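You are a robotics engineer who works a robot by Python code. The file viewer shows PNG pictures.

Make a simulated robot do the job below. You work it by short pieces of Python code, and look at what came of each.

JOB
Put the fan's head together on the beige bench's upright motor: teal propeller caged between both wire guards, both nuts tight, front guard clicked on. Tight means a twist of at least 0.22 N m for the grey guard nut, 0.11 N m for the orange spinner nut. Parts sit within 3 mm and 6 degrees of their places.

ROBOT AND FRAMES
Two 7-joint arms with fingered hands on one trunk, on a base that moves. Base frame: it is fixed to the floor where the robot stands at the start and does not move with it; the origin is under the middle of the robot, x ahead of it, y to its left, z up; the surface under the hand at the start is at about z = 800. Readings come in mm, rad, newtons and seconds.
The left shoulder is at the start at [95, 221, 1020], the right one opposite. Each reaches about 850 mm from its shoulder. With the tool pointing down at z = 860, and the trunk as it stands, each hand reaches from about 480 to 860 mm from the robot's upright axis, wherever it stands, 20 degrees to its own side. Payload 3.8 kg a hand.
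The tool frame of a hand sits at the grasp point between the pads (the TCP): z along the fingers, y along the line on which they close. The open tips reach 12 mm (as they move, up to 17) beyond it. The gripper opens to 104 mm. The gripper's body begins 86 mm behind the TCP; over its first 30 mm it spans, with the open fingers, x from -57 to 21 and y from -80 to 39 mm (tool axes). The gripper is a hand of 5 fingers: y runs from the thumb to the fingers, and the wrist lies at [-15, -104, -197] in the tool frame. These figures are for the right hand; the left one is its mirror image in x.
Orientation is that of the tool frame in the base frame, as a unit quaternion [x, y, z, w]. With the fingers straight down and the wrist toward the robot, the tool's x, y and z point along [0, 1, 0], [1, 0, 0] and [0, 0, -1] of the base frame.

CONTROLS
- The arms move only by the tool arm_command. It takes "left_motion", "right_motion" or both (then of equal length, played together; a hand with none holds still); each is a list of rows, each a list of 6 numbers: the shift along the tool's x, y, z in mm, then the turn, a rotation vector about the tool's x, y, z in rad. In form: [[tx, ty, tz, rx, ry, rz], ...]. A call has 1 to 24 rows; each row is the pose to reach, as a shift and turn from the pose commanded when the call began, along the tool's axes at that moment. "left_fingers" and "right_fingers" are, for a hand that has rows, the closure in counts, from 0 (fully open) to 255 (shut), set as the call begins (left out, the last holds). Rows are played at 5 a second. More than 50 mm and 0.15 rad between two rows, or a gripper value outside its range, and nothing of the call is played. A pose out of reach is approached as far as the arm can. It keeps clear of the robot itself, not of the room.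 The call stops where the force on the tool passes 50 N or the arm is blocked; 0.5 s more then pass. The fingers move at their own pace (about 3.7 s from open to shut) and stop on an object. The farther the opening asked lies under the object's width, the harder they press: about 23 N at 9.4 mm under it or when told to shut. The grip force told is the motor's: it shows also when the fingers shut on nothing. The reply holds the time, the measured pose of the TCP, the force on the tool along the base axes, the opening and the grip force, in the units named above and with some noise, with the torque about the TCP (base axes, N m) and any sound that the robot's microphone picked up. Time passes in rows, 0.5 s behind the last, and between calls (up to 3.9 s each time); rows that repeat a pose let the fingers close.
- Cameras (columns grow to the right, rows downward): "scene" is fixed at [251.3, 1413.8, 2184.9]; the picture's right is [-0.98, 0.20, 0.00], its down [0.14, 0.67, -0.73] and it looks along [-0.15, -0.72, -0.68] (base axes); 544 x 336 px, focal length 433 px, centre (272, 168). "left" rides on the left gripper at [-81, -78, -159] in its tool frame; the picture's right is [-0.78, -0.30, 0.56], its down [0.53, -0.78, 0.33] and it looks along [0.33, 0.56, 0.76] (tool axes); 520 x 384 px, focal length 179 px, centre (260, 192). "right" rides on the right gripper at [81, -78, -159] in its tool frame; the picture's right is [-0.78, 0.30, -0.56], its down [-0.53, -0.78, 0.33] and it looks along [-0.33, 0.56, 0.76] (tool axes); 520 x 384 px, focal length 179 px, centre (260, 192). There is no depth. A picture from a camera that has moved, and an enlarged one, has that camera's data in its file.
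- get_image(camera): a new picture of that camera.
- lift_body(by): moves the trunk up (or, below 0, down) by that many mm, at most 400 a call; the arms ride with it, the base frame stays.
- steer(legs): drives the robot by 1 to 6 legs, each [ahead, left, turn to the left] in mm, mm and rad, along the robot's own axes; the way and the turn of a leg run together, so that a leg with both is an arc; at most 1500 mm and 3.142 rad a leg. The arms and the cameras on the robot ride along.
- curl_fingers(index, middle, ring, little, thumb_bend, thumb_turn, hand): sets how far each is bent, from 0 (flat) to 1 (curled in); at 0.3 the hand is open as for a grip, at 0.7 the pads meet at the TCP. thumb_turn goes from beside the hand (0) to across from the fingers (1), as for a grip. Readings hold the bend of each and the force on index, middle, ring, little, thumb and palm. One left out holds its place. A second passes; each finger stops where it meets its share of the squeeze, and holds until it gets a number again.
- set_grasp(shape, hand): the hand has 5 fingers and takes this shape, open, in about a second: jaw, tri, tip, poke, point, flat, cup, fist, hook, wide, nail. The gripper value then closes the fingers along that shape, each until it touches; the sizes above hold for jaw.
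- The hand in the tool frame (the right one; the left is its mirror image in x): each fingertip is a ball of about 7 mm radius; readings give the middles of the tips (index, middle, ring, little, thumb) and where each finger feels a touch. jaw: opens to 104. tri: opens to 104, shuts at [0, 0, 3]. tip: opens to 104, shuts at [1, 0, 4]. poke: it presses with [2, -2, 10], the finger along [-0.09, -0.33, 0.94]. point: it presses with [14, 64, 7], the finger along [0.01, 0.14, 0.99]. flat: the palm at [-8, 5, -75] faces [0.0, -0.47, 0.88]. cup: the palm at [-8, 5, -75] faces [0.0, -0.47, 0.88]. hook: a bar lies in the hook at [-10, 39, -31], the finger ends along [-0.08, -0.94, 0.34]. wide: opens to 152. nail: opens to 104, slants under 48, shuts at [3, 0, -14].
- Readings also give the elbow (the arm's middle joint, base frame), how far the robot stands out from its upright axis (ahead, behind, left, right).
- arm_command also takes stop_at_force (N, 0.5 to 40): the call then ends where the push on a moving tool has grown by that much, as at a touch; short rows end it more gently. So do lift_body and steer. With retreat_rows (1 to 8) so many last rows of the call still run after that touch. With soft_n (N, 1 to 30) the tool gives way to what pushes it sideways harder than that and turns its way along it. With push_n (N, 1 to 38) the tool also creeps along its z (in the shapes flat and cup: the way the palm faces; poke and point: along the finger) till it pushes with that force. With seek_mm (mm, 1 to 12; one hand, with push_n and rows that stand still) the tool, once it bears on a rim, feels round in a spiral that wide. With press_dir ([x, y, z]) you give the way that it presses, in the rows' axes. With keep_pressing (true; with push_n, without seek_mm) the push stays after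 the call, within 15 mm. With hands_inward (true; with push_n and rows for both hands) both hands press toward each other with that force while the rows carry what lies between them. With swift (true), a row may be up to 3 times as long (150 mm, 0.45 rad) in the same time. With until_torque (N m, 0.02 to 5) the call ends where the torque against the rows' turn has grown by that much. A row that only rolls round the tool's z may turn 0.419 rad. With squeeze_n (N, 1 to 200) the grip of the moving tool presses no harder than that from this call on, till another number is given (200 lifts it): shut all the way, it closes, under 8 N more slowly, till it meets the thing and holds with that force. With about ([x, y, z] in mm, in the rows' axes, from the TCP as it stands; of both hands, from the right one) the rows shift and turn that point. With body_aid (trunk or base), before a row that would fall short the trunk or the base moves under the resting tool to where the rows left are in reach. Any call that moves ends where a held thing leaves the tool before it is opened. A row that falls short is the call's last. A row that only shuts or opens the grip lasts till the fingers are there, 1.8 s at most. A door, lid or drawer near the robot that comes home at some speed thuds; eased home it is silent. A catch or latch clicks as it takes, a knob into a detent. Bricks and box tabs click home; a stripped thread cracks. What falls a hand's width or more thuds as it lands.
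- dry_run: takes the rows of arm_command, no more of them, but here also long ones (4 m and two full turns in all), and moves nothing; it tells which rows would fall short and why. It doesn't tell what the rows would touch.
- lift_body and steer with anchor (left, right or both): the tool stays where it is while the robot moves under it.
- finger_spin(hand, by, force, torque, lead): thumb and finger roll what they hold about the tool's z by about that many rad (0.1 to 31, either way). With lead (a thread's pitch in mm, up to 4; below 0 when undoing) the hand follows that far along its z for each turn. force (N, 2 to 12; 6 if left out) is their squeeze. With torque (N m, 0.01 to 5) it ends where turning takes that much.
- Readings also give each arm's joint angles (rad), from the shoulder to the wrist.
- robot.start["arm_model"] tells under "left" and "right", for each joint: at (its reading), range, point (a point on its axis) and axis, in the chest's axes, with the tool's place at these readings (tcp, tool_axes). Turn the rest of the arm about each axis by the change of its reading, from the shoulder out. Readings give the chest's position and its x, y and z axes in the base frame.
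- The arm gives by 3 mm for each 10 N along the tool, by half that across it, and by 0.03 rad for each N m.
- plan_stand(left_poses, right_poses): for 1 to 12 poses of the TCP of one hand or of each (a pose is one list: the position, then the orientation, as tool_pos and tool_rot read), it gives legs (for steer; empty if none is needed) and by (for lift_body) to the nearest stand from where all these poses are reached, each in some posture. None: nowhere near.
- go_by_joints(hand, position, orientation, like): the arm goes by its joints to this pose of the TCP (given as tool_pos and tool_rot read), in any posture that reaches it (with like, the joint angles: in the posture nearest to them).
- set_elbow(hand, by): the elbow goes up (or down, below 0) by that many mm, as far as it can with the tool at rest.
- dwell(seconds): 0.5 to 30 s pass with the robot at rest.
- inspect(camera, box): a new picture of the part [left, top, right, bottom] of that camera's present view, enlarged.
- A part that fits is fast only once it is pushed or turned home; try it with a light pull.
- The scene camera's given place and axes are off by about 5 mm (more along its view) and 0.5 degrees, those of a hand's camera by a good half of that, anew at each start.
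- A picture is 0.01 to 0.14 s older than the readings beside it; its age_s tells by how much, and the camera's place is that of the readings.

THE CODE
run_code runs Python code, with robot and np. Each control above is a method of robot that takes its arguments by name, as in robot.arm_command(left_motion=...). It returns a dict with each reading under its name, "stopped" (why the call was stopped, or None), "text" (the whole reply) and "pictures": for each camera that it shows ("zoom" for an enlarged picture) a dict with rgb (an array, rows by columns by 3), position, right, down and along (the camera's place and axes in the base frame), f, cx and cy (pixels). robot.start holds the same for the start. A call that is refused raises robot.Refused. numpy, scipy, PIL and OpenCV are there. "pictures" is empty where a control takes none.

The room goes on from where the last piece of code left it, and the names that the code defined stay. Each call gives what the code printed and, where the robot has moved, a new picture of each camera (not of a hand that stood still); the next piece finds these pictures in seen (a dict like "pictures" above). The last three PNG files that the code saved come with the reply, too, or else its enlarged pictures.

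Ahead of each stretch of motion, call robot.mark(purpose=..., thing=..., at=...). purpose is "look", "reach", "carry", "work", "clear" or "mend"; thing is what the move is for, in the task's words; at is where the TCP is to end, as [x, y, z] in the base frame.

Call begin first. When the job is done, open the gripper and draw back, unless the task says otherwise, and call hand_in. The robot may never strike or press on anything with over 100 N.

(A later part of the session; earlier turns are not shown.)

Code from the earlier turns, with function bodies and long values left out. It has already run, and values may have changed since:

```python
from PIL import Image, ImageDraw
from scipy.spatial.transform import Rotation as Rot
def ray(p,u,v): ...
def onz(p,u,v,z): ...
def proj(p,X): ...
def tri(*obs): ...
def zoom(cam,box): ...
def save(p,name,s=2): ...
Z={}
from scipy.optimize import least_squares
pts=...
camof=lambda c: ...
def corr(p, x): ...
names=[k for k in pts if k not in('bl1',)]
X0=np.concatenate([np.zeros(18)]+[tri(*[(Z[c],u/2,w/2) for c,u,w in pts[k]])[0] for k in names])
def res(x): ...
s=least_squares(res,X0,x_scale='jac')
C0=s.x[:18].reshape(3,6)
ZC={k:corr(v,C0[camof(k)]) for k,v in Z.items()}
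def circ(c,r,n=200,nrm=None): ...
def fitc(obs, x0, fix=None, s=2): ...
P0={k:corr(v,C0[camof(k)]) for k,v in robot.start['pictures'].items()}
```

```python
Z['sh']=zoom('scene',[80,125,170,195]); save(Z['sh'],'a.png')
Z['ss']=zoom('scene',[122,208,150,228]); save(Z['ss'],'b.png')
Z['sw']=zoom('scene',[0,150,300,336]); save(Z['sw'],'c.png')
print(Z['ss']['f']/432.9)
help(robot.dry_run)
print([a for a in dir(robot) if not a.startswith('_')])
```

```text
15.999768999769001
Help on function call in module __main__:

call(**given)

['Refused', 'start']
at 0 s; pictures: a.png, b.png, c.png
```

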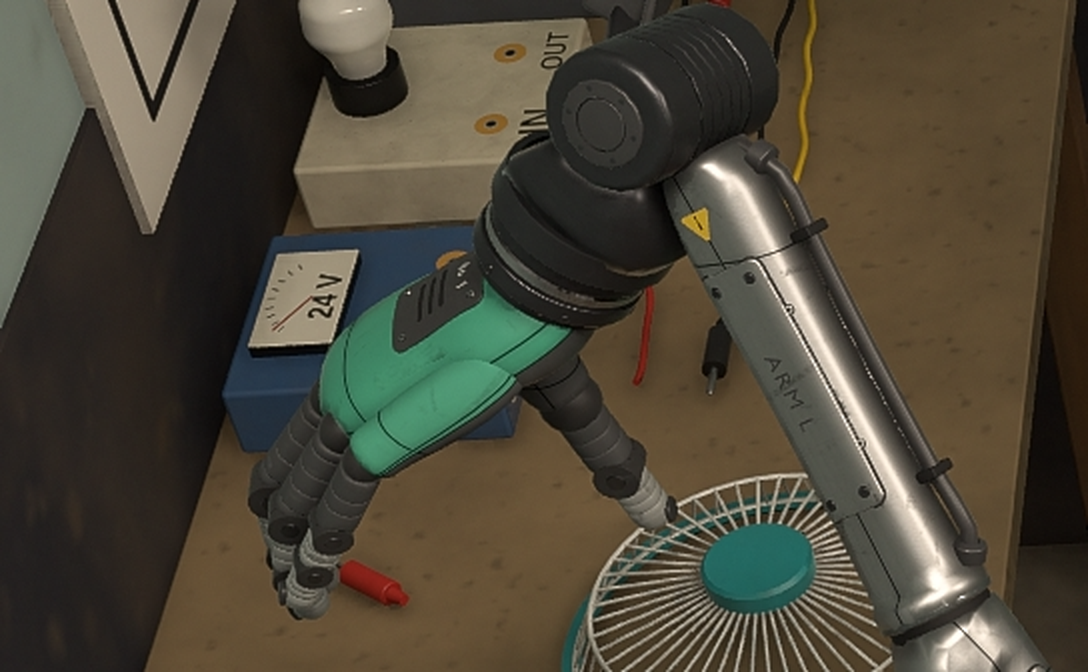

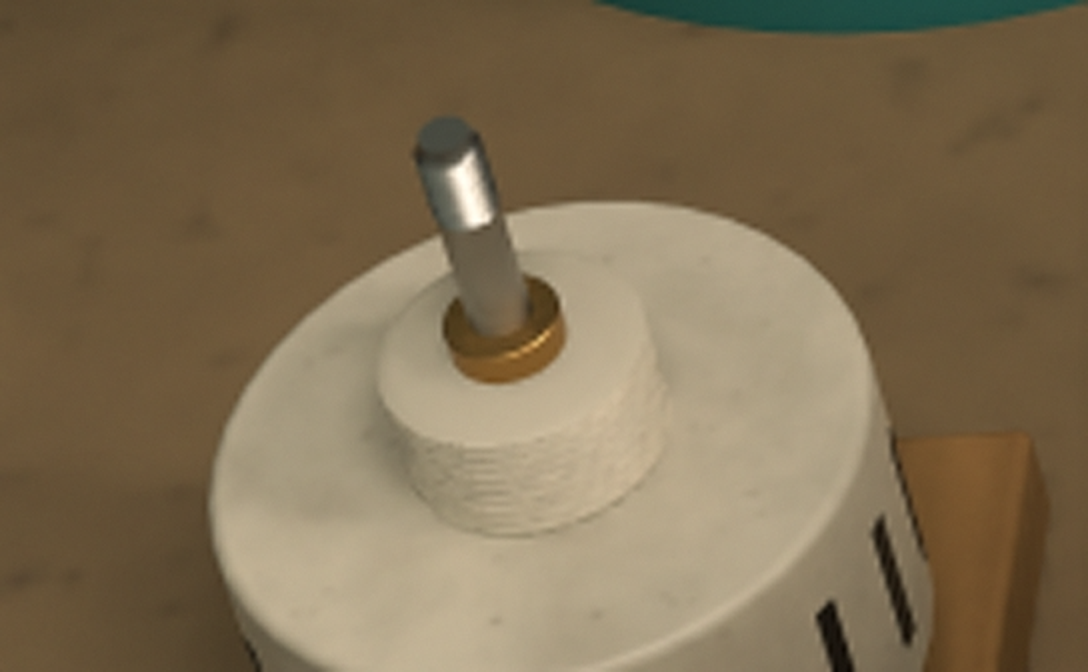

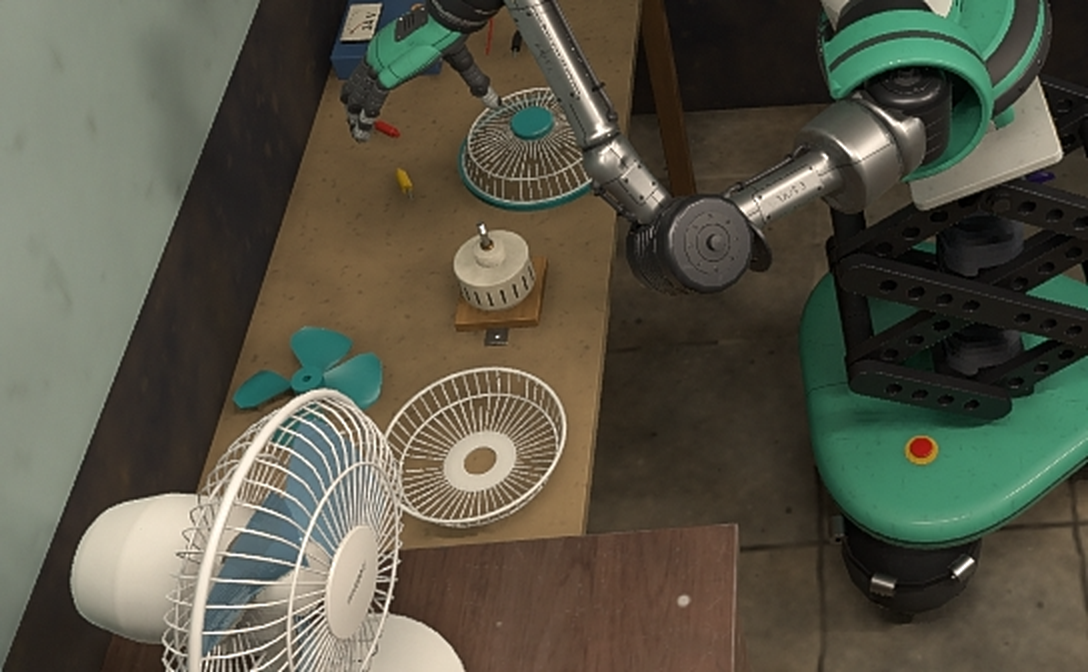

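```python
from scipy.spatial.transform import Slerp, RotationSpline
from scipy.interpolate import CubicSpline, PchipInterpolator
S=dict(robot.start)
def upd(r,show=True,keys=None):
    for k,v in r.items():
        if k not in('pictures','text'): S[k]=v
    if show: print(r['text'])
    return r
RD=Rot.from_matrix(np.array([[0,1,0],[1,0,0],[0,0,-1]]).T)
def ori(yaw=0,pitch=0,roll=0):
    # yaw about base z (deg); pitch: fingers swing forward
    return Rot.from_euler('z',yaw,degrees=True)*Rot.from_euler('y',-pitch,degrees=True)*Rot.from_euler('x',roll,degrees=True)*RD
def pose(h): return np.array(S[h+'_tool_pos'],float),Rot.from_quat(S[h+'_tool_rot'])
def row(p0,R0,p,R): return [float(a) for a in list(R0.inv().apply(np.array(p,float)-p0))+list((R0.inv()*R).as_rotvec())]
def dry(h,poses):
    p0,R0=pose(h)
    r=robot.dry_run(**{h+'_motion':[row(p0,R0,p,R) for p,R in poses]}); print(r['text']); return r
M=np.array([559.3,209.0]); RG=np.array([577.3,424.8])
def u2(a): return np.array([np.cos(np.radians(a)),np.sin(np.radians(a))])
for yaw in(0,-20,20):
    g=RG-84*u2(yaw); m=M-84*u2(yaw)
    print('yaw',yaw); r=dry('left',[([*g,900],ori(yaw,33)),([*g,821],ori(yaw,33)),([*g,960],ori(yaw,33)),([*m,960],ori(yaw,33)),([*m,890],ori(yaw,33))])
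print(r.keys())
print('prop'); dry('left',[([756,299,900],ori(0)),([756,299,812],ori(0)),([756,299,960],ori(0)),([*M,960],ori(0)),([*M,900],ori(0))])
for y0,y1 in[(-45,45),(0,30),(-20,60),(0,0)]:
    print('nut',y0,y1); dry('right',[([432,-633,900],ori(y0)),([432,-633,808],ori(y0)),([432,-633,950],ori(y0)),([520,-200,980],ori((y0+y1)/2)),([*M,960],ori(y1)),([*M,880],ori(y1))])
# brown table edge
o,d=ray(corr(Z['sw'],C0[0]),737/2,524/2); o2,d2=ray(corr(Z['sw'],C0[0]),405/2,548/2)
for z in (800,850,900,950): print(z,o+d*(z-o[2])/d[2],o2+d2*(z-o2[2])/d2[2],onz(ZC['lr'],4/2,200/2,z),onz(ZC['lr'],38/2,760/2,z))
```

```text
yaw 0
left hand would fall short: row 4, 5 (row 4: joint 4 at its end (1 is at the shoulder); short by 141.0 mm and 0.0 rad; the last pose is in reach with the trunk moved by 100.0 mm; with body_aid the robot looks for a place from which the rows are in reach)
left fingertips at the last pose, as now bent (base frame): [[525.0, 203.0, 920.0], [526.0, 220.0, 919.0], [525.0, 237.0, 923.0], [512.0, 252.0, 937.0], [426.0, 209.0, 857.0]]
yaw -20
left hand would fall short: row 4, 5 (row 4: joint 4 at its end (1 is at the shoulder); short by 34.0 mm and 0.0 rad; the last pose is in reach with the trunk moved by 50.0 mm; with body_aid the robot looks for a place from which the rows are in reach)
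left fingertips at the last pose, as now bent (base frame): [[525.0, 215.0, 920.0], [532.0, 230.0, 919.0], [536.0, 247.0, 923.0], [529.0, 265.0, 937.0], [434.0, 254.0, 857.0]]
yaw 20
left hand would fall short: row 3, 4, 5 (row 3: joint 4 at its end (1 is at the shoulder); short by 94.0 mm and 0.0 rad; the last pose is in reach with the trunk moved by 50.0 mm; with body_aid the robot looks for a place from which the rows are in reach)
left fingertips at the last pose, as now bent (base frame): [[529.0, 192.0, 920.0], [524.0, 208.0, 919.0], [517.0, 224.0, 923.0], [500.0, 233.0, 938.0], [434.0, 163.0, 857.0]]
dict_keys(['stopped', 'text', 'left hand would fall short', 'left fingertips at the last pose, as now bent (base frame)', 'pictures'])
prop
every row is in reach
left fingertips at the last pose, as now bent (base frame): [[616.0, 203.0, 897.0], [617.0, 220.0, 896.0], [618.0, 237.0, 900.0], [615.0, 252.0, 919.0], [499.0, 209.0, 899.0]]
nut -45 45
every row is in reach
right fingertips at the last pose, as now bent (base frame): [[595.0, 255.0, 877.0], [608.0, 244.0, 876.0], [620.0, 232.0, 880.0], [629.0, 220.0, 899.0], [517.0, 168.0, 878.0]]
nut 0 30
every row is in reach
right fingertips at the last pose, as now bent (base frame): [[606.0, 244.0, 877.0], [615.0, 230.0, 876.0], [624.0, 215.0, 880.0], [630.0, 201.0, 899.0], [508.0, 180.0, 878.0]]
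nut -20 60
every row is in reach
right fingertips at the last pose, as now bent (base frame): [[582.0, 263.0, 877.0], [598.0, 255.0, 876.0], [612.0, 247.0, 880.0], [624.0, 238.0, 899.0], [529.0, 159.0, 878.0]]
nut 0 0
right hand would fall short: row 5, 6 (row 5: the arm would meet the other arm; short by 6.0 mm and 0.0 rad; another posture of the arm reaches the last pose; with body_aid the robot looks for a place from which the rows are in reach)
right fingertips at the last pose, as now bent (base frame): [[617.0, 216.0, 877.0], [618.0, 199.0, 876.0], [618.0, 182.0, 880.0], [616.0, 167.0, 899.0], [500.0, 210.0, 878.0]]
800 [326.82 548.62 800.  ] [647.2  510.62 800.  ] [715.77 618.98 800.  ] [519.21 642.52 800.  ]
850 [324.21 579.88 850.  ] [633.01 543.25 850.  ] [691.29 568.4  850.  ] [515.52 589.45 850.  ]
900 [321.61 611.13 900.  ] [618.82 575.88 900.  ] [666.8  517.81 900.  ] [511.83 536.38 900.  ]
950 [319.01 642.39 950.  ] [604.64 608.51 950.  ] [642.31 467.23 950.  ] [508.14 483.3  950.  ]
at 0 s; pictures: scene
```

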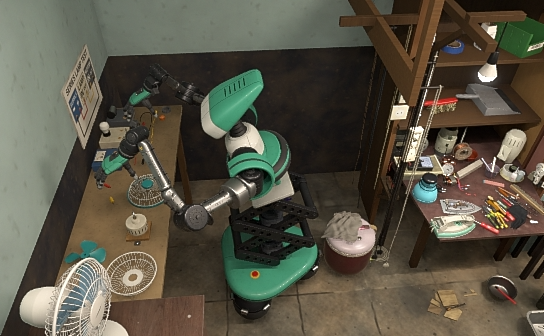

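```python
def path(p0,R0,wps,n=None,vmax=42,wmax=0.125,blend=40):
    P=[np.array(p0,float)]+[np.array(w[0],float) for w in wps]; Rs=[R0]+[w[1] for w in wps]
    L=[0]
    for i in range(1,len(P)): L.append(L[-1]+max(np.linalg.norm(P[i]-P[i-1]),(Rs[i-1].inv()*Rs[i]).magnitude()*vmax/wmax,1e-3))
    L=np.array(L); N=600; s=np.linspace(0,L[-1],N)
    X=np.stack([np.interp(s,L,[p[k] for p in P]) for k in range(3)],1)
    Q=Slerp(L,Rot.concatenate(Rs))(np.clip(s,0,L[-1])).as_quat()
    for i in range(1,N):
        if Q[i]@Q[i-1]<0: Q[i]*=-1
    D=np.hstack([X,Q])
    if len(P)>2 and blend>0:
        w=int(min(N//2-1,max(1,blend/L[-1]*N))); k=np.hanning(2*w+3)[1:-1]; k/=k.sum()
        E=np.vstack([2*D[0]-D[w:0:-1],D,2*D[-1]-D[-2:-w-2:-1]])
        D=np.stack([np.convolve(E[:,j],k,'valid') for j in range(7)],1)
    def samp(n):
        t=np.linspace(0,1,401); a=min(.5,max(.25,2.5/n)); v=np.clip(np.minimum(t/a,(1-t)/a),0,1); v=np.sin(v*np.pi/2)
        c=np.concatenate([[0],np.cumsum((v[1:]+v[:-1])/2)]); c/=c[-1]
        u=np.interp(np.arange(n+1)/n,t,c)*(N-1)
        G=np.stack([np.interp(u,np.arange(N),D[:,j]) for j in range(7)],1)
        return G[:,:3],Rot.from_quat(G[:,3:])
    if n is None:
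        for n in range(2,80):
            a,b=samp(n)
            if np.linalg.norm(np.diff(a,axis=0),axis=1).max()<=vmax*1.05 and (b[:-1].inv()*b[1:]).magnitude().max()<=wmax*1.05: break
    a,b=samp(n)
    return [(a[i],b[i]) for i in range(1,n+1)]
def rows(h,wps,**k):
    p0,R0=pose(h); return [row(p0,R0,p,R) for p,R in path(p0,R0,wps,**k)]
def brief(r,hs=('left','right')):
    skip=[h for h in('left','right') if h not in hs]
    print('\n'.join(l for l in r['text'].split('\n') if not any(l.startswith(h+'_') for h in skip) and not l.startswith(('stands','chest axes'))))
def move(h,wps,fingers=None,n=None,vmax=42,wmax=.125,blend=40,check=True,**kw):
    rr=rows(h,wps,n=n,vmax=vmax,wmax=wmax,blend=blend); assert len(rr)<=24,len(rr)
    if check:
        d=robot.dry_run(**{h+'_motion':rr})
        if 'every row is in reach' not in d['text']: print(d['text']); raise RuntimeError('reach')
    a={h+'_motion':rr}
    if fingers is not None: a[h+'_fingers']=int(fingers)
    r=upd(robot.arm_command(**a,**kw),False); print('rows',len(rr),'stopped',r['stopped']); brief(r,(h,)); return r
cnt=lambda gap:int(round(255*(1-gap/104)))
def mark(p,t,at): robot.mark(purpose=p,thing=t,at=[round(float(a),1) for a in at])
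Rg=ori(0,32); zt=Rg.apply([0,0,1])
G1=np.array([*(RG-84.7*u2(0)),822.5])-3.5*zt
pre=G1-50*ori(0,25).apply([0,0,1])
print(G1,pre)
mark('reach','rear wire guard',G1)
upd(robot.set_grasp(shape='tri',hand='left'),False)
r=move('left',[(pre+[-5,-25,70],ori(0,27)),(pre,Rg)],fingers=cnt(27),vmax=32)
```

```text
[490.75 424.8  825.47] [469.61 424.8  870.78]
rows 13 stopped None
t: 3.9
left_tool_pos: [469.4, 424.5, 870.9]
left_tool_rot: [0.682, 0.679, 0.194, 0.193]
left_ft_force: [0.7, -0.9, -0.5]
left_wrist_torque: [0.02, -0.02, -0.02]
left_finger_gap: 27.3
left_gripper_force: 0.1
left_shape: tri
left_bend: [0.59, 0.6, 0.95, 0.96, 0.59, 1.0]
left_finger forces: [0.1, 0.1, 0.0, 0.0, 0.1, 0.0]
left_fingertips: [[-8.3, 21.0, 4.1], [9.5, 20.3, 4.4], [24.8, -6.8, -55.6], [37.4, -8.5, -61.0], [-0.3, -21.6, 3.5]]
left_joint angles: [1.674, 2.176, -1.567, 2.384, 0.702, -0.265, 0.887]
left_elbow: [-45.1, 476.9, 1047.1]
left joints allow a turn about the tool's z of: [5.061, -0.524]
trunk travel left (down, up): [-115.0, 341.0]
robot x, y, heading: [-1.6, 2.2, -0.001]
chest position: [56.9, 0.3, 1032.6]
at 4 s; pictures: scene, left
```

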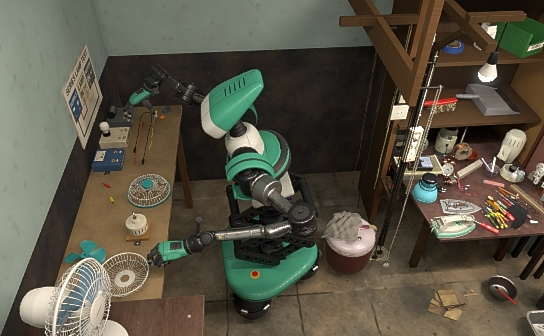

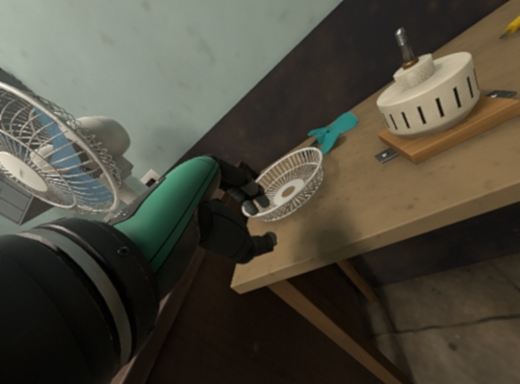

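```python
CI={'scene':0,'left':1,'right':2}
def zc(cam,box,key=None):
    p=zoom(cam,box)
    if key: Z[key]=p
    q=corr(p,C0[CI[cam]])
    if key: ZC[key]=q
    return q
def zat(cam,X,half,key=None):
    p=corr(robot.get_image(camera=cam)['pictures'][cam],C0[CI[cam]]); H,W=p['rgb'].shape[:2]
    u,v=proj(p,X); hw=half; hh=half*H/W
    u=np.clip(u,hw,W-hw); v=np.clip(v,hh,H-hh)
    return zc(cam,[u-hw,v-hh,u+hw,v+hh],key)
def over(p,name,curves=(),dots=(),s=2):
    im=Image.fromarray(np.asarray(p['rgb']).astype(np.uint8)); im=im.resize((im.width*s,im.height*s),Image.LANCZOS); d=ImageDraw.Draw(im)
    for c in curves:
        for u,v in proj(p,c)*s: d.ellipse([u-.8,v-.8,u+.8,v+.8],fill=(255,0,0))
    for X in dots:
        u,v=proj(p,X)*s; d.line([u-5,v,u+5,v],fill=(255,255,0)); d.line([u,v-5,u,v+5],fill=(255,255,0))
    im.save(name)
def tips(h):
    p,R=pose(h); return p+R.apply(np.array(S[h+'_fingertips']))
motor=lambda n=60:[circ([*M,867.5],40,n),circ([*M,884.4],16.1,n//2),circ([*M,889.5],6.8,16),circ([*M,923.3],3.6,10)]
rear=lambda c,n=80:[circ([c[0],c[1],c[2]+36.7],90.2,n),circ([c[0],c[1],c[2]+9.2],78,n),circ([c[0],c[1],c[2]+3],36.3,n//2),circ([c[0],c[1],c[2]+3],16.7,n//3)]
a=zat('left',[540,425,820],60,'l2r'); over(a,'a.png',rear([*RG,798]),tips('left'))
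b=zat('left',[*M,865],80,'l2m'); over(b,'b.png',motor())
c=zat('scene',[500,425,840],45,'s2'); over(c,'c.png',rear([*RG,798]),tips('left'))
```

```text
at 4 s; pictures: a.png, b.png, c.png
```

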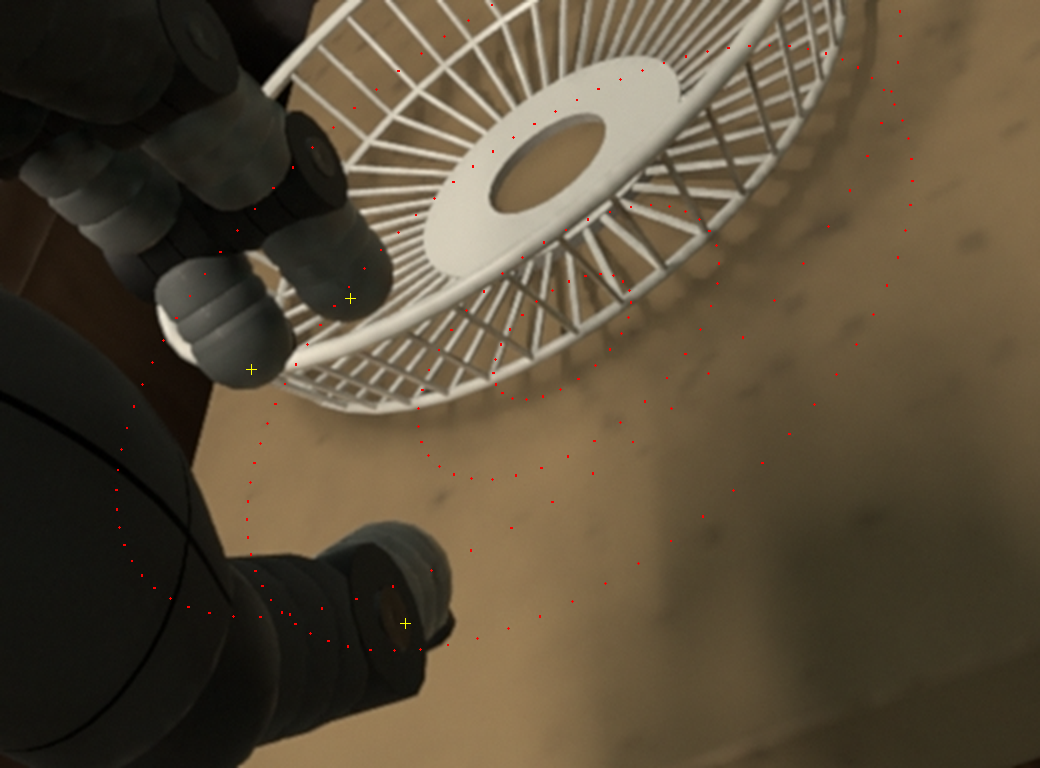

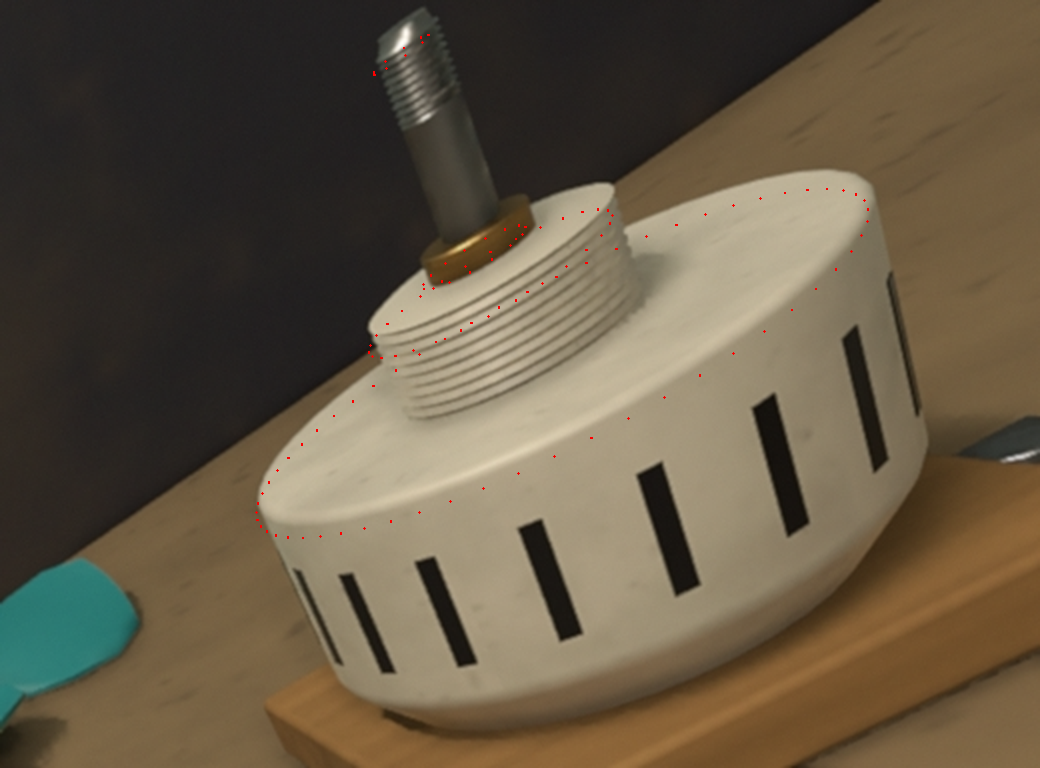

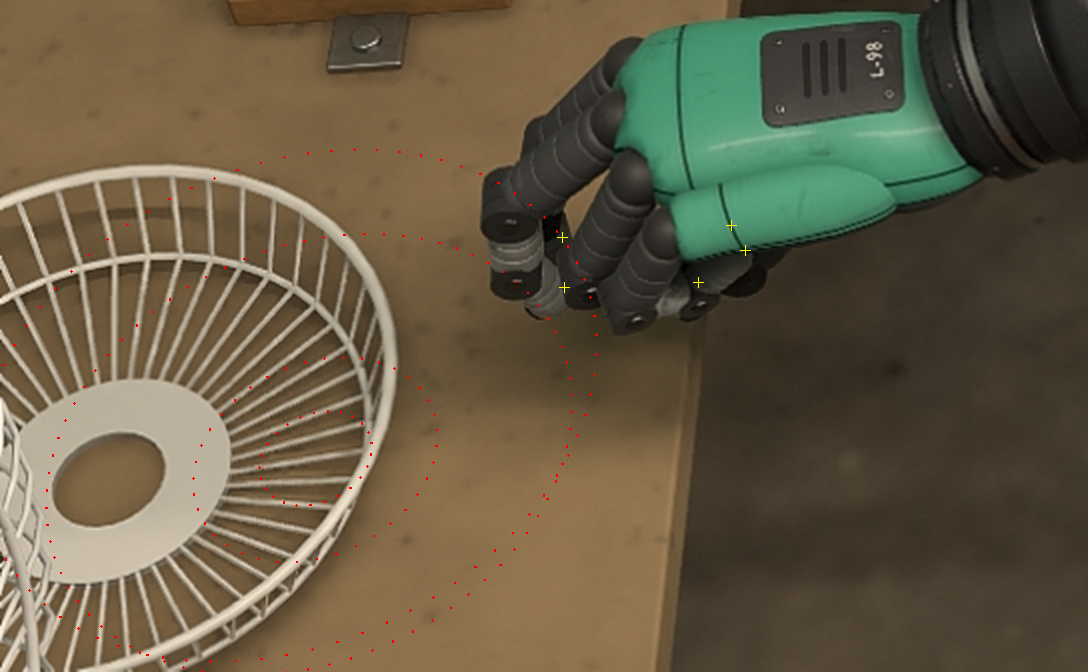

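```python
a=zat('left',[645,425,820],55,'l2r'); over(a,'a.png')
b=zat('left',[700,290,810],55,'l2p'); over(b,'b.png',[circ([755.6,298.9,820.6],16.2,20)])
c=zat('scene',[680,380,820],50,'s2'); over(c,'c.png',[circ([755.6,298.9,820.6],16.2,20)])
```

```text
at 4 s; pictures: a.png, b.png, c.png
```

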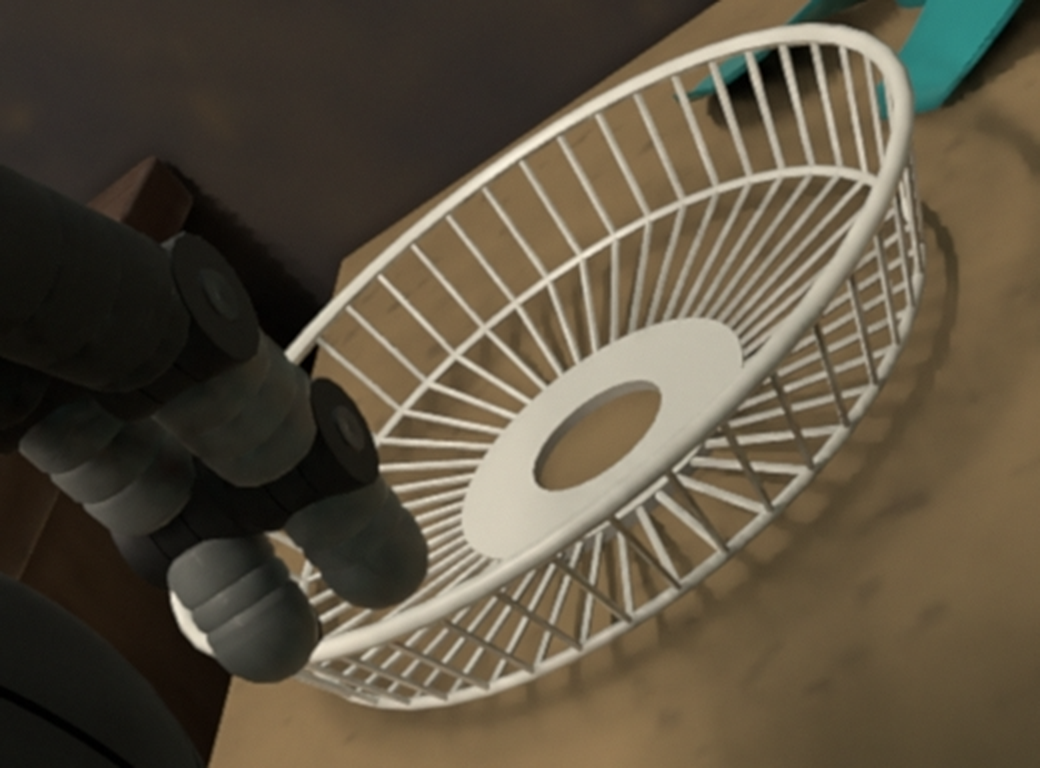

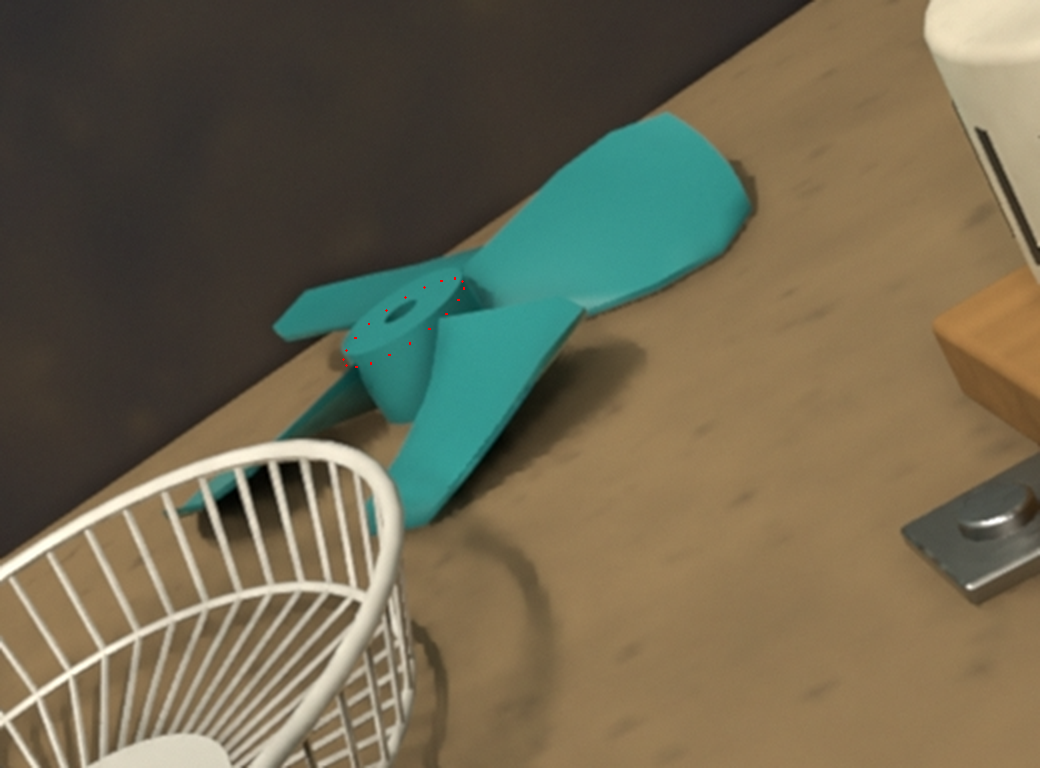

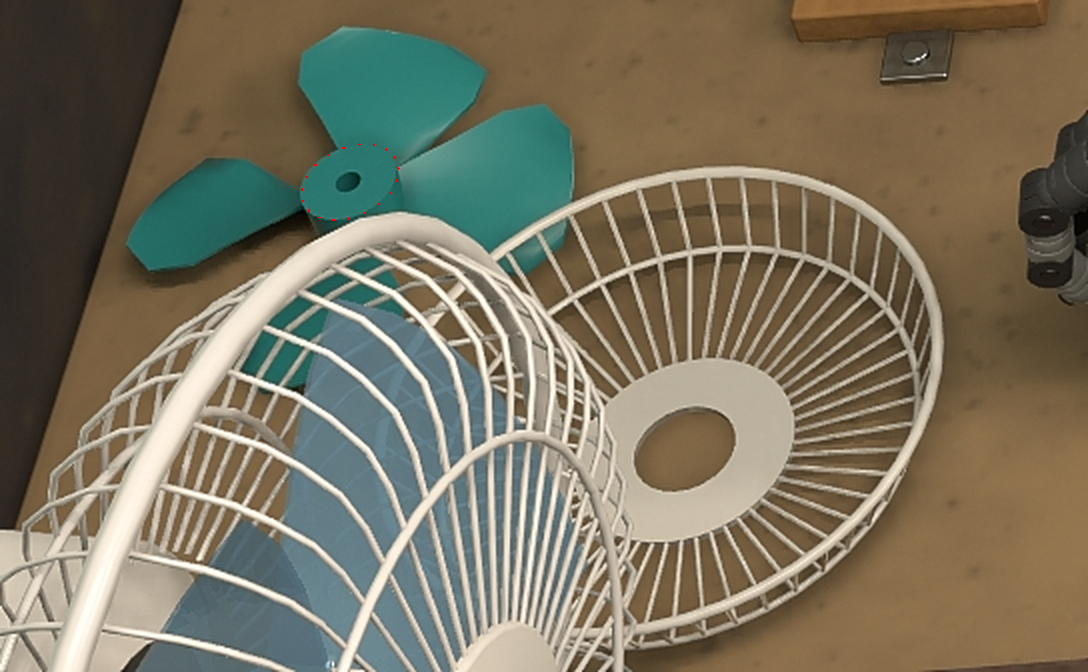

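```python
a=zat('left',[*M,912],43,'l2s'); over(a,'a.png')
b=zat('left',[*M,880],43,'l2n'); over(b,'b.png')
c=zat('left',[540,215,810],85,'l2b'); over(c,'c.png')
```

```text
at 4 s; pictures: a.png, b.png, c.png
```

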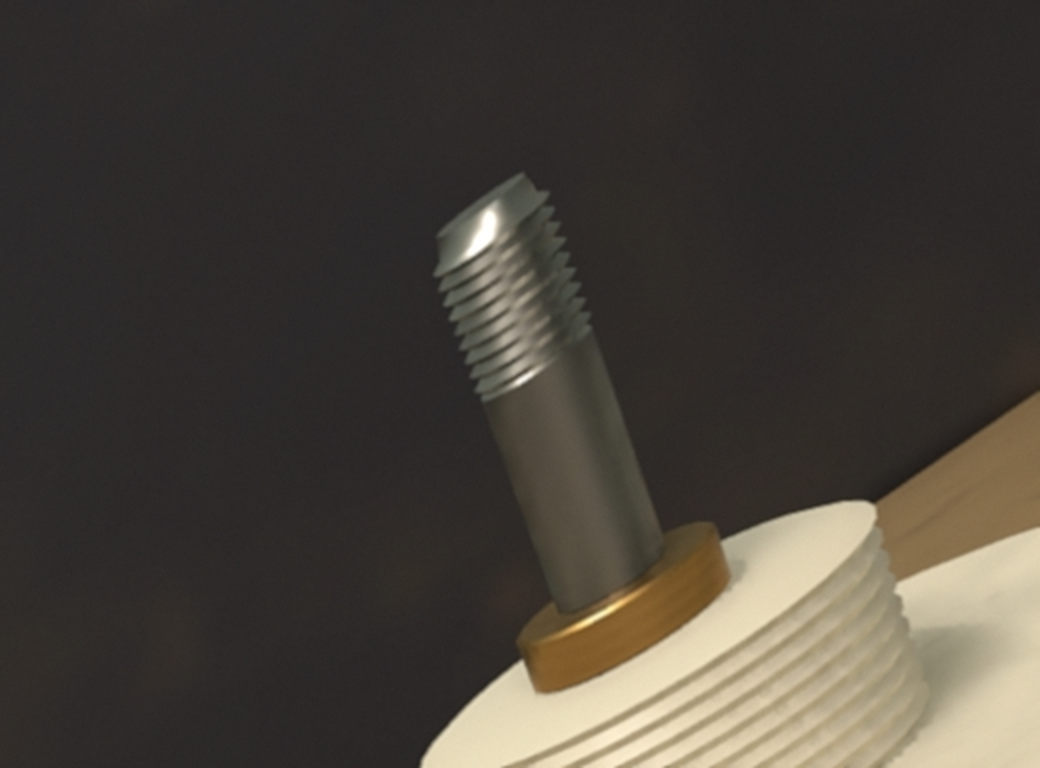

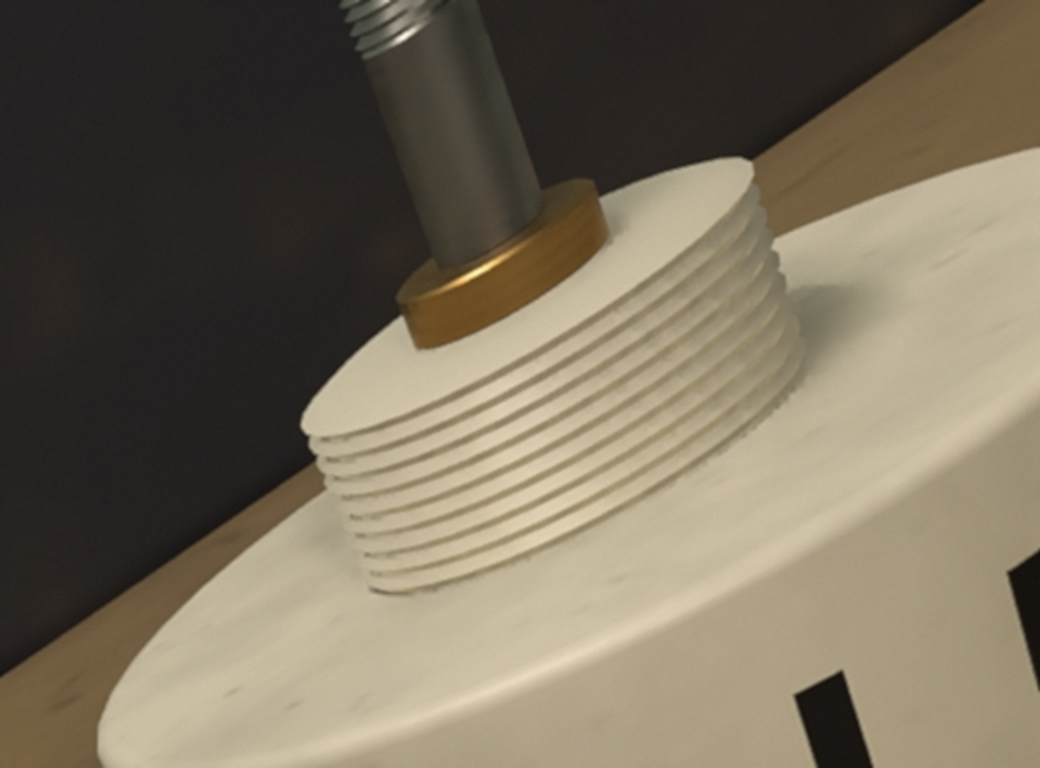

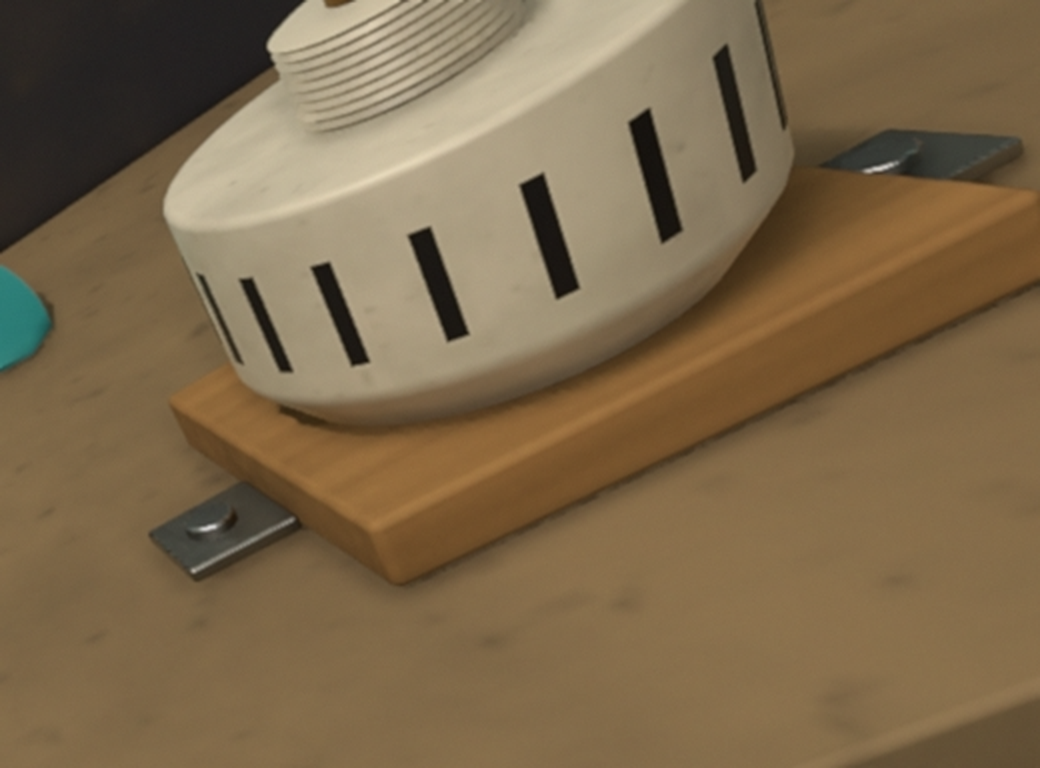

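```python
pts['shaft'].append(('l2s',480,204))
pts['prop']+= [('l2p',401,311),('s2',348,181)]
pts['brL1'].append(('l2b',150,534)); pts['brL2'].append(('l2b',194,573))
pts['bd++'].append(('l2b',169,401)); pts['bd-+'].append(('l2b',374,530))
pts['brR1'].append(('l2b',888,129)); pts['brR2'].append(('l2b',1020,138))
pts.pop('collar',None); pts.pop('boss',None); pts.pop('onut',None); pts.pop('gnut',None)
cir={
'rrim0':([577,425,835,90],[('sr',[(560,87),(700,117),(803,270),(770,420),(650,535),(440,604),(300,578),(205,305),(350,148)]),('lr',[(430,75),(560,135),(645,260),(655,500),(570,650),(440,711),(300,662),(215,530),(189,380)])]),
'rplate0':([577,425,801,36],[('sr',[(545,296),(641,375),(595,465),(490,502),(396,420),(445,333)]),('lr',[(374,380),(400,452),(470,489),(530,458)])]),
'rrim':([640,425,835,90],[('s2',[(730,172),(850,200),(920,270),(937,350),(905,455),(820,555),(680,622),(580,205),(500,250)]),('l2r',[(300,345),(410,238),(560,128),(700,55),(815,33),(880,55),(900,120),(865,230),(790,335),(690,440),(560,540),(440,606),(330,647)])]),
'rmid':([640,425,807,78],[('s2',[(730,249),(830,266),(900,320),(918,380),(640,267),(555,311)]),('l2r',[(400,410),(485,328),(580,257),(680,203),(800,173),(860,178),(850,422),(770,512),(680,588),(580,651),(490,689),(400,706)])]),
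'rplate':([640,425,801,36],[('s2',[(715,358),(770,380),(795,430),(770,492),(670,542),(630,383)]),('l2r',[(462,510),(515,418),(600,350),(700,318),(742,350),(480,553)])]),
'rhole':([640,425,801,16.7],[('s2',[(697,406),(736,438),(715,476),(672,492),(634,458),(655,422)]),('l2r',[(533,470),(570,415),(640,380),(661,398),(625,455),(555,491)])]),
'neck':([559,209,885,16],[('sm',[(490,154),(535,195),(510,232),(460,246),(407,208),(425,175)]),('lm',[(400,277),(480,315),(507,390),(480,463),(420,490),(335,460),(299,385)]),('l2n',[(301,425),(340,367),(395,320),(650,178),(730,157),(754,175),(700,240),(560,335),(420,404),(330,434)])]),
'collar':([559,209,889,6.7],[('lm',[(390,331),(435,380),(395,422),(350,390)]),('l2n',[(397,298),(420,267),(560,184),(594,183),(560,224),(480,276),(430,297)])]),
'hub':([756,299,821,16],[('sp',[(545,341),(603,385),(570,445),(500,465),(448,420),(480,363)]),('lp',[(452,296),(502,350),(478,410),(432,429),(381,372),(402,319)]),('l2p',[(342,350),(395,294),(455,268),(450,293),(400,334)])]),
'boss':([520,-14,856,23],[('sf',[(560,176),(622,215),(590,265),(520,286),(456,245),(490,195)]),('rf',[(560,222),(682,305),(640,365),(555,388),(434,305),(480,243)]),('lf',[(750,223),(904,320),(860,385),(785,402),(670,372),(622,300)])]),
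'fmid':([520,-14,833,78],[('sf',[(580,101),(440,135),(310,235),(274,340),(340,443),(500,485),(680,438)]),('rf',[(130,350),(200,520),(390,612),(560,620),(750,567),(880,450),(911,330),(830,175)]),('lf',[(339,310),(390,450),(540,572),(760,645),(950,648),(405,170)])]),
'frim':([520,-14,807,90],[('sf',[(253,430),(320,528),(500,581),(700,538)]),('rf',[(98,400),(180,570),(330,658),(510,683),(730,640),(910,500),(948,370)]),('lf',[(284,330),(340,480),(490,612),(730,697),(940,705)])]),
'gin':([432,-633,812,16.6],[('sn',[(610,234),(663,263),(600,302),(547,273)]),('rn',[(655,422),(721,540),(668,650),(599,530)])]),
'gbot':([432,-633,799,24],[('sn',[(530,330),(595,356),(660,344),(697,305)]),('rn',[(585,354),(525,425),(511,505),(530,615),(580,675)])]),
'obot':([456,-564,799,14.5],[('sn',[(484,475),(525,491),(565,482),(584,458)]),('rn',[(350,166),(301,245),(326,335),(375,360)])]),
}
def cdist(p,uv,c,r,nrm=None):
    # signed pixel distance of points to projected circle
    E=proj(p,circ(c,r,181,nrm)); A=E[:-1];B=E[1:]-A; out=[]
    for q in np.asarray(uv,float):
        t=np.clip(((q-A)*B).sum(1)/(B*B).sum(1),0,1); D=q-A-t[:,None]*B; n=np.hypot(*D.T); i=n.argmin()
        out.append(n[i]*np.sign(B[i,0]*D[i,1]-B[i,1]*D[i,0]))
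    return np.array(out)
def bundle():
    global C0,PT,CR,ZC
    names=list(pts); cn=list(cir)
    X0=np.concatenate([C0.ravel()]+[tri(*[(corr(Z[c],C0[camof(c)]),u/2,w/2) for c,u,w in pts[k]])[0] for k in names]+[cir[k][0] for k in cn]); o=18+3*len(names)
    used={c for k in names for c,_,_ in pts[k]}|{c for k in cn for c,_ in cir[k][1]}
    def res(x):
        r=[]
        for i,(sp,sr) in enumerate([(4,.006),(2,.0035),(2,.0035)]):
            r+=list(x[6*i:6*i+6]/np.array([sp,sp,sp*2,sr,sr,sr]))
        Q={c:corr(Z[c],x[6*camof(c):6*camof(c)+6]) for c in used}
        P={k:x[18+3*j:21+3*j] for j,k in enumerate(names)}; Cc={k:x[o+4*j:o+4*j+4] for j,k in enumerate(cn)}
        for k in names:
            for c,u,w in pts[k]: r+=list((proj(Q[c],P[k])-[u/2,w/2])/1.3)
        for k in cn:
            for c,uv in cir[k][1]: r+=list(cdist(Q[c],np.array(uv)/2,Cc[k][:3],Cc[k][3])/1.5)
        for a,b in[('bd++','bd-+'),('bd-+','bd--'),('bd--','bd+-'),('brL1','brL2'),('brL1','brR1'),('brR1','brR2')]: r.append((P[a][2]-P[b][2])/.5)
        r.append((P['plug'][2]-P['ytip'][2])/2)
        r+=[(Cc['rrim'][2]-Cc['rrim0'][2])/.3,(Cc['rrim'][3]-Cc['rrim0'][3])/.2,(Cc['gbot'][2]-P['brL1'][2]+2.5)/1,(Cc['obot'][2]-Cc['gbot'][2])/.5]
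        return np.array(r)
    s=least_squares(res,X0,x_scale='jac',loss='soft_l1',max_nfev=25)
    C0=s.x[:18].reshape(3,6); PT={k:s.x[18+3*j:21+3*j] for j,k in enumerate(names)}; CR={k:s.x[o+4*j:o+4*j+4] for j,k in enumerate(cn)}
    ZC={k:corr(v,C0[camof(k)]) for k,v in Z.items()}
    print('cost',s.cost,len(s.fun)); print(C0[:,:3],np.degrees(C0[:,3:]))
    for k in PT: print(k,PT[k])
    for k in CR: print(k,CR[k]); cir[k]=(list(CR[k]),cir[k][1])
bundle()
```

```text
cost 36.20413622452625 336
[[-7.09 -0.19  9.37]
 [-1.55  3.7  -3.82]
 [ 1.7   0.11  1.55]] [[ 0.36 -0.11 -0.47]
 [-0.18 -0.04 -0.09]
 [-0.06 -0.02 -0.02]]
shaft [555.89 208.22 926.71]
prop [751.37 297.89 823.59]
ytip [665.47  37.45 806.58]
boltR [550.11 151.6  806.8 ]
brL1 [574.41 272.92 804.04]
brL2 [551.38 275.37 803.93]
brR1 [560.26 140.81 804.08]
brR2 [537.74 143.3  804.07]
bd++ [604.91 247.42 815.41]
bd-+ [516.32 257.12 815.52]
bd-- [507.16 169.22 815.64]
bd+- [595.51 159.9  815.68]
plug [ 485.88 -650.27  806.34]
bl1 [711.52 250.83 815.51]
bl2 [761.97 224.28 820.41]
rrim0 [573.41 422.73 837.69  89.7 ]
rplate0 [573.72 422.35 804.53  36.02]
rrim [634.53 418.73 837.64  89.75]
rmid [633.56 419.14 810.38  77.62]
rplate [634.91 418.44 804.35  36.04]
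rhole [634.47 418.4  804.68  16.53]
neck [555.79 208.24 887.79  16.07]
collar [556.06 208.14 893.25   6.94]
hub [751.19 297.81 823.26  16.04]
boss [517.46 -14.4  859.5   22.85]
fmid [517.23 -14.67 836.71  77.82]
frim [517.47 -14.8  810.31  89.84]
gin [ 431.12 -632.44  814.93   16.57]
gbot [ 431.19 -632.17  801.52   24.35]
obot [ 454.01 -562.88  801.49   14.91]
at 4 s; pictures: none, as the robot has not moved
```

```python
p,R=pose('left'); q=ZC['l2r']
print(proj(q,tips('left'))*2)
def intool(q,u,v,x,h='left'):
    p,R=pose(h); o,d=ray(q,u/2,v/2); o=R.inv().apply(o-p); d=R.inv().apply(d); return o+d*(x-o[0])/d[0]
print('DIP',intool(q,347,428,-16),'PIP',intool(q,218,295,-18),'tip',intool(q,373,552,-8.3),'mid tip',intool(q,262,627,9.5))
a=zat('left',p+R.apply([0,0,-15]),55,'l2h'); over(a,'a.png',dots=tips('left'))
c=zat('scene',p+R.apply([0,0,-25]),25,'s2h'); over(c,'c.png',dots=tips('left'))
```

```text
[[ 379.12  567.5 ]
 [ 271.56  644.43]
 [-148.37  809.93]
 [-282.76  878.69]
 [ 438.47  917.31]]
DIP [-16.    32.67  -7.66] PIP [-18.    39.05 -32.93] tip [-8.3  23.33  4.03] mid tip [ 9.5  22.64  3.42]
at 4 s; pictures: a.png, c.png
```

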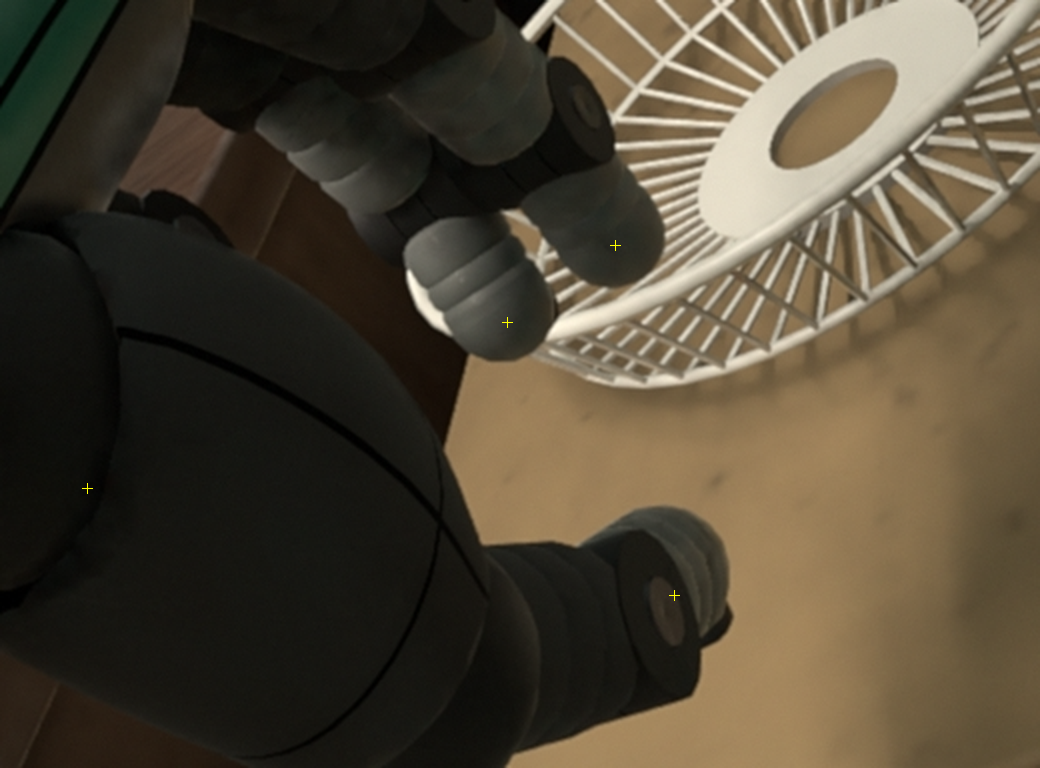

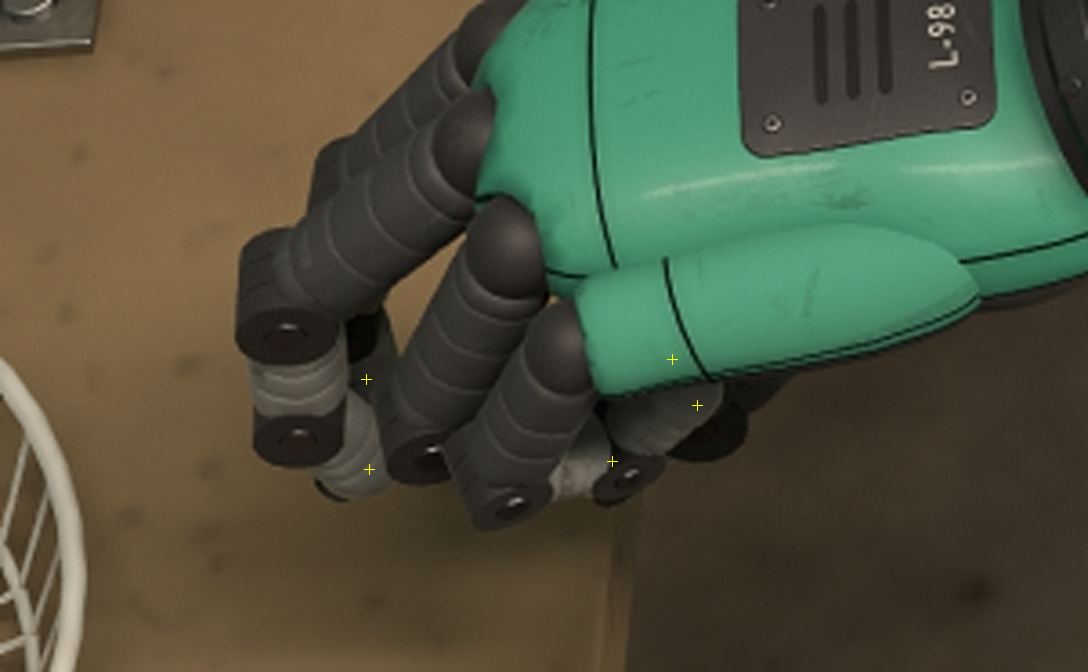

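```python
M=np.array([555.9,208.2]); RG=np.array([634.8,418.7]); ZB=801.0
Rg=ori(0,31); zt=Rg.apply([0,0,1])
G1=np.array([*(RG-84.7*u2(0)),ZB+24.5])-3.5*zt
pre=G1-38*ori(0,25).apply([0,0,1])
mark('reach','rear wire guard',G1)
r=move('left',[(pre,Rg),(G1,Rg)],vmax=18,blend=20)
a=zat('left',G1+[25,0,0],65,'l3'); over(a,'a.png',rear([*RG,ZB]),tips('left'))
```

```text
rows 8 stopped None
t: 6.2
left_tool_pos: [547.8, 420.3, 828.4]
left_tool_rot: [0.681, 0.682, 0.19, 0.19]
left_ft_force: [0.1, -0.1, -0.3]
left_wrist_torque: [0.02, 0.03, 0.05]
left_finger_gap: 27.3
left_gripper_force: 0.0
left_shape: tri
left_bend: [0.59, 0.6, 0.95, 0.96, 0.59, 1.0]
left_finger forces: [0.0, 0.1, 0.0, 0.0, 0.0, 0.1]
left_fingertips: [[-8.3, 21.0, 4.1], [9.5, 20.3, 4.4], [24.8, -6.8, -55.6], [37.4, -8.5, -61.0], [-0.3, -21.6, 3.5]]
left_joint angles: [1.815, 1.838, -1.763, 2.159, 0.398, -0.361, 1.145]
left_elbow: [44.1, 510.3, 1019.9]
left joints allow a turn about the tool's z of: [0.175, -2.269]
trunk travel left (down, up): [-115.0, 341.0]
robot x, y, heading: [-1.6, 2.2, -0.001]
chest position: [56.8, 0.3, 1032.6]
at 6 s; pictures: scene, left, a.png
```

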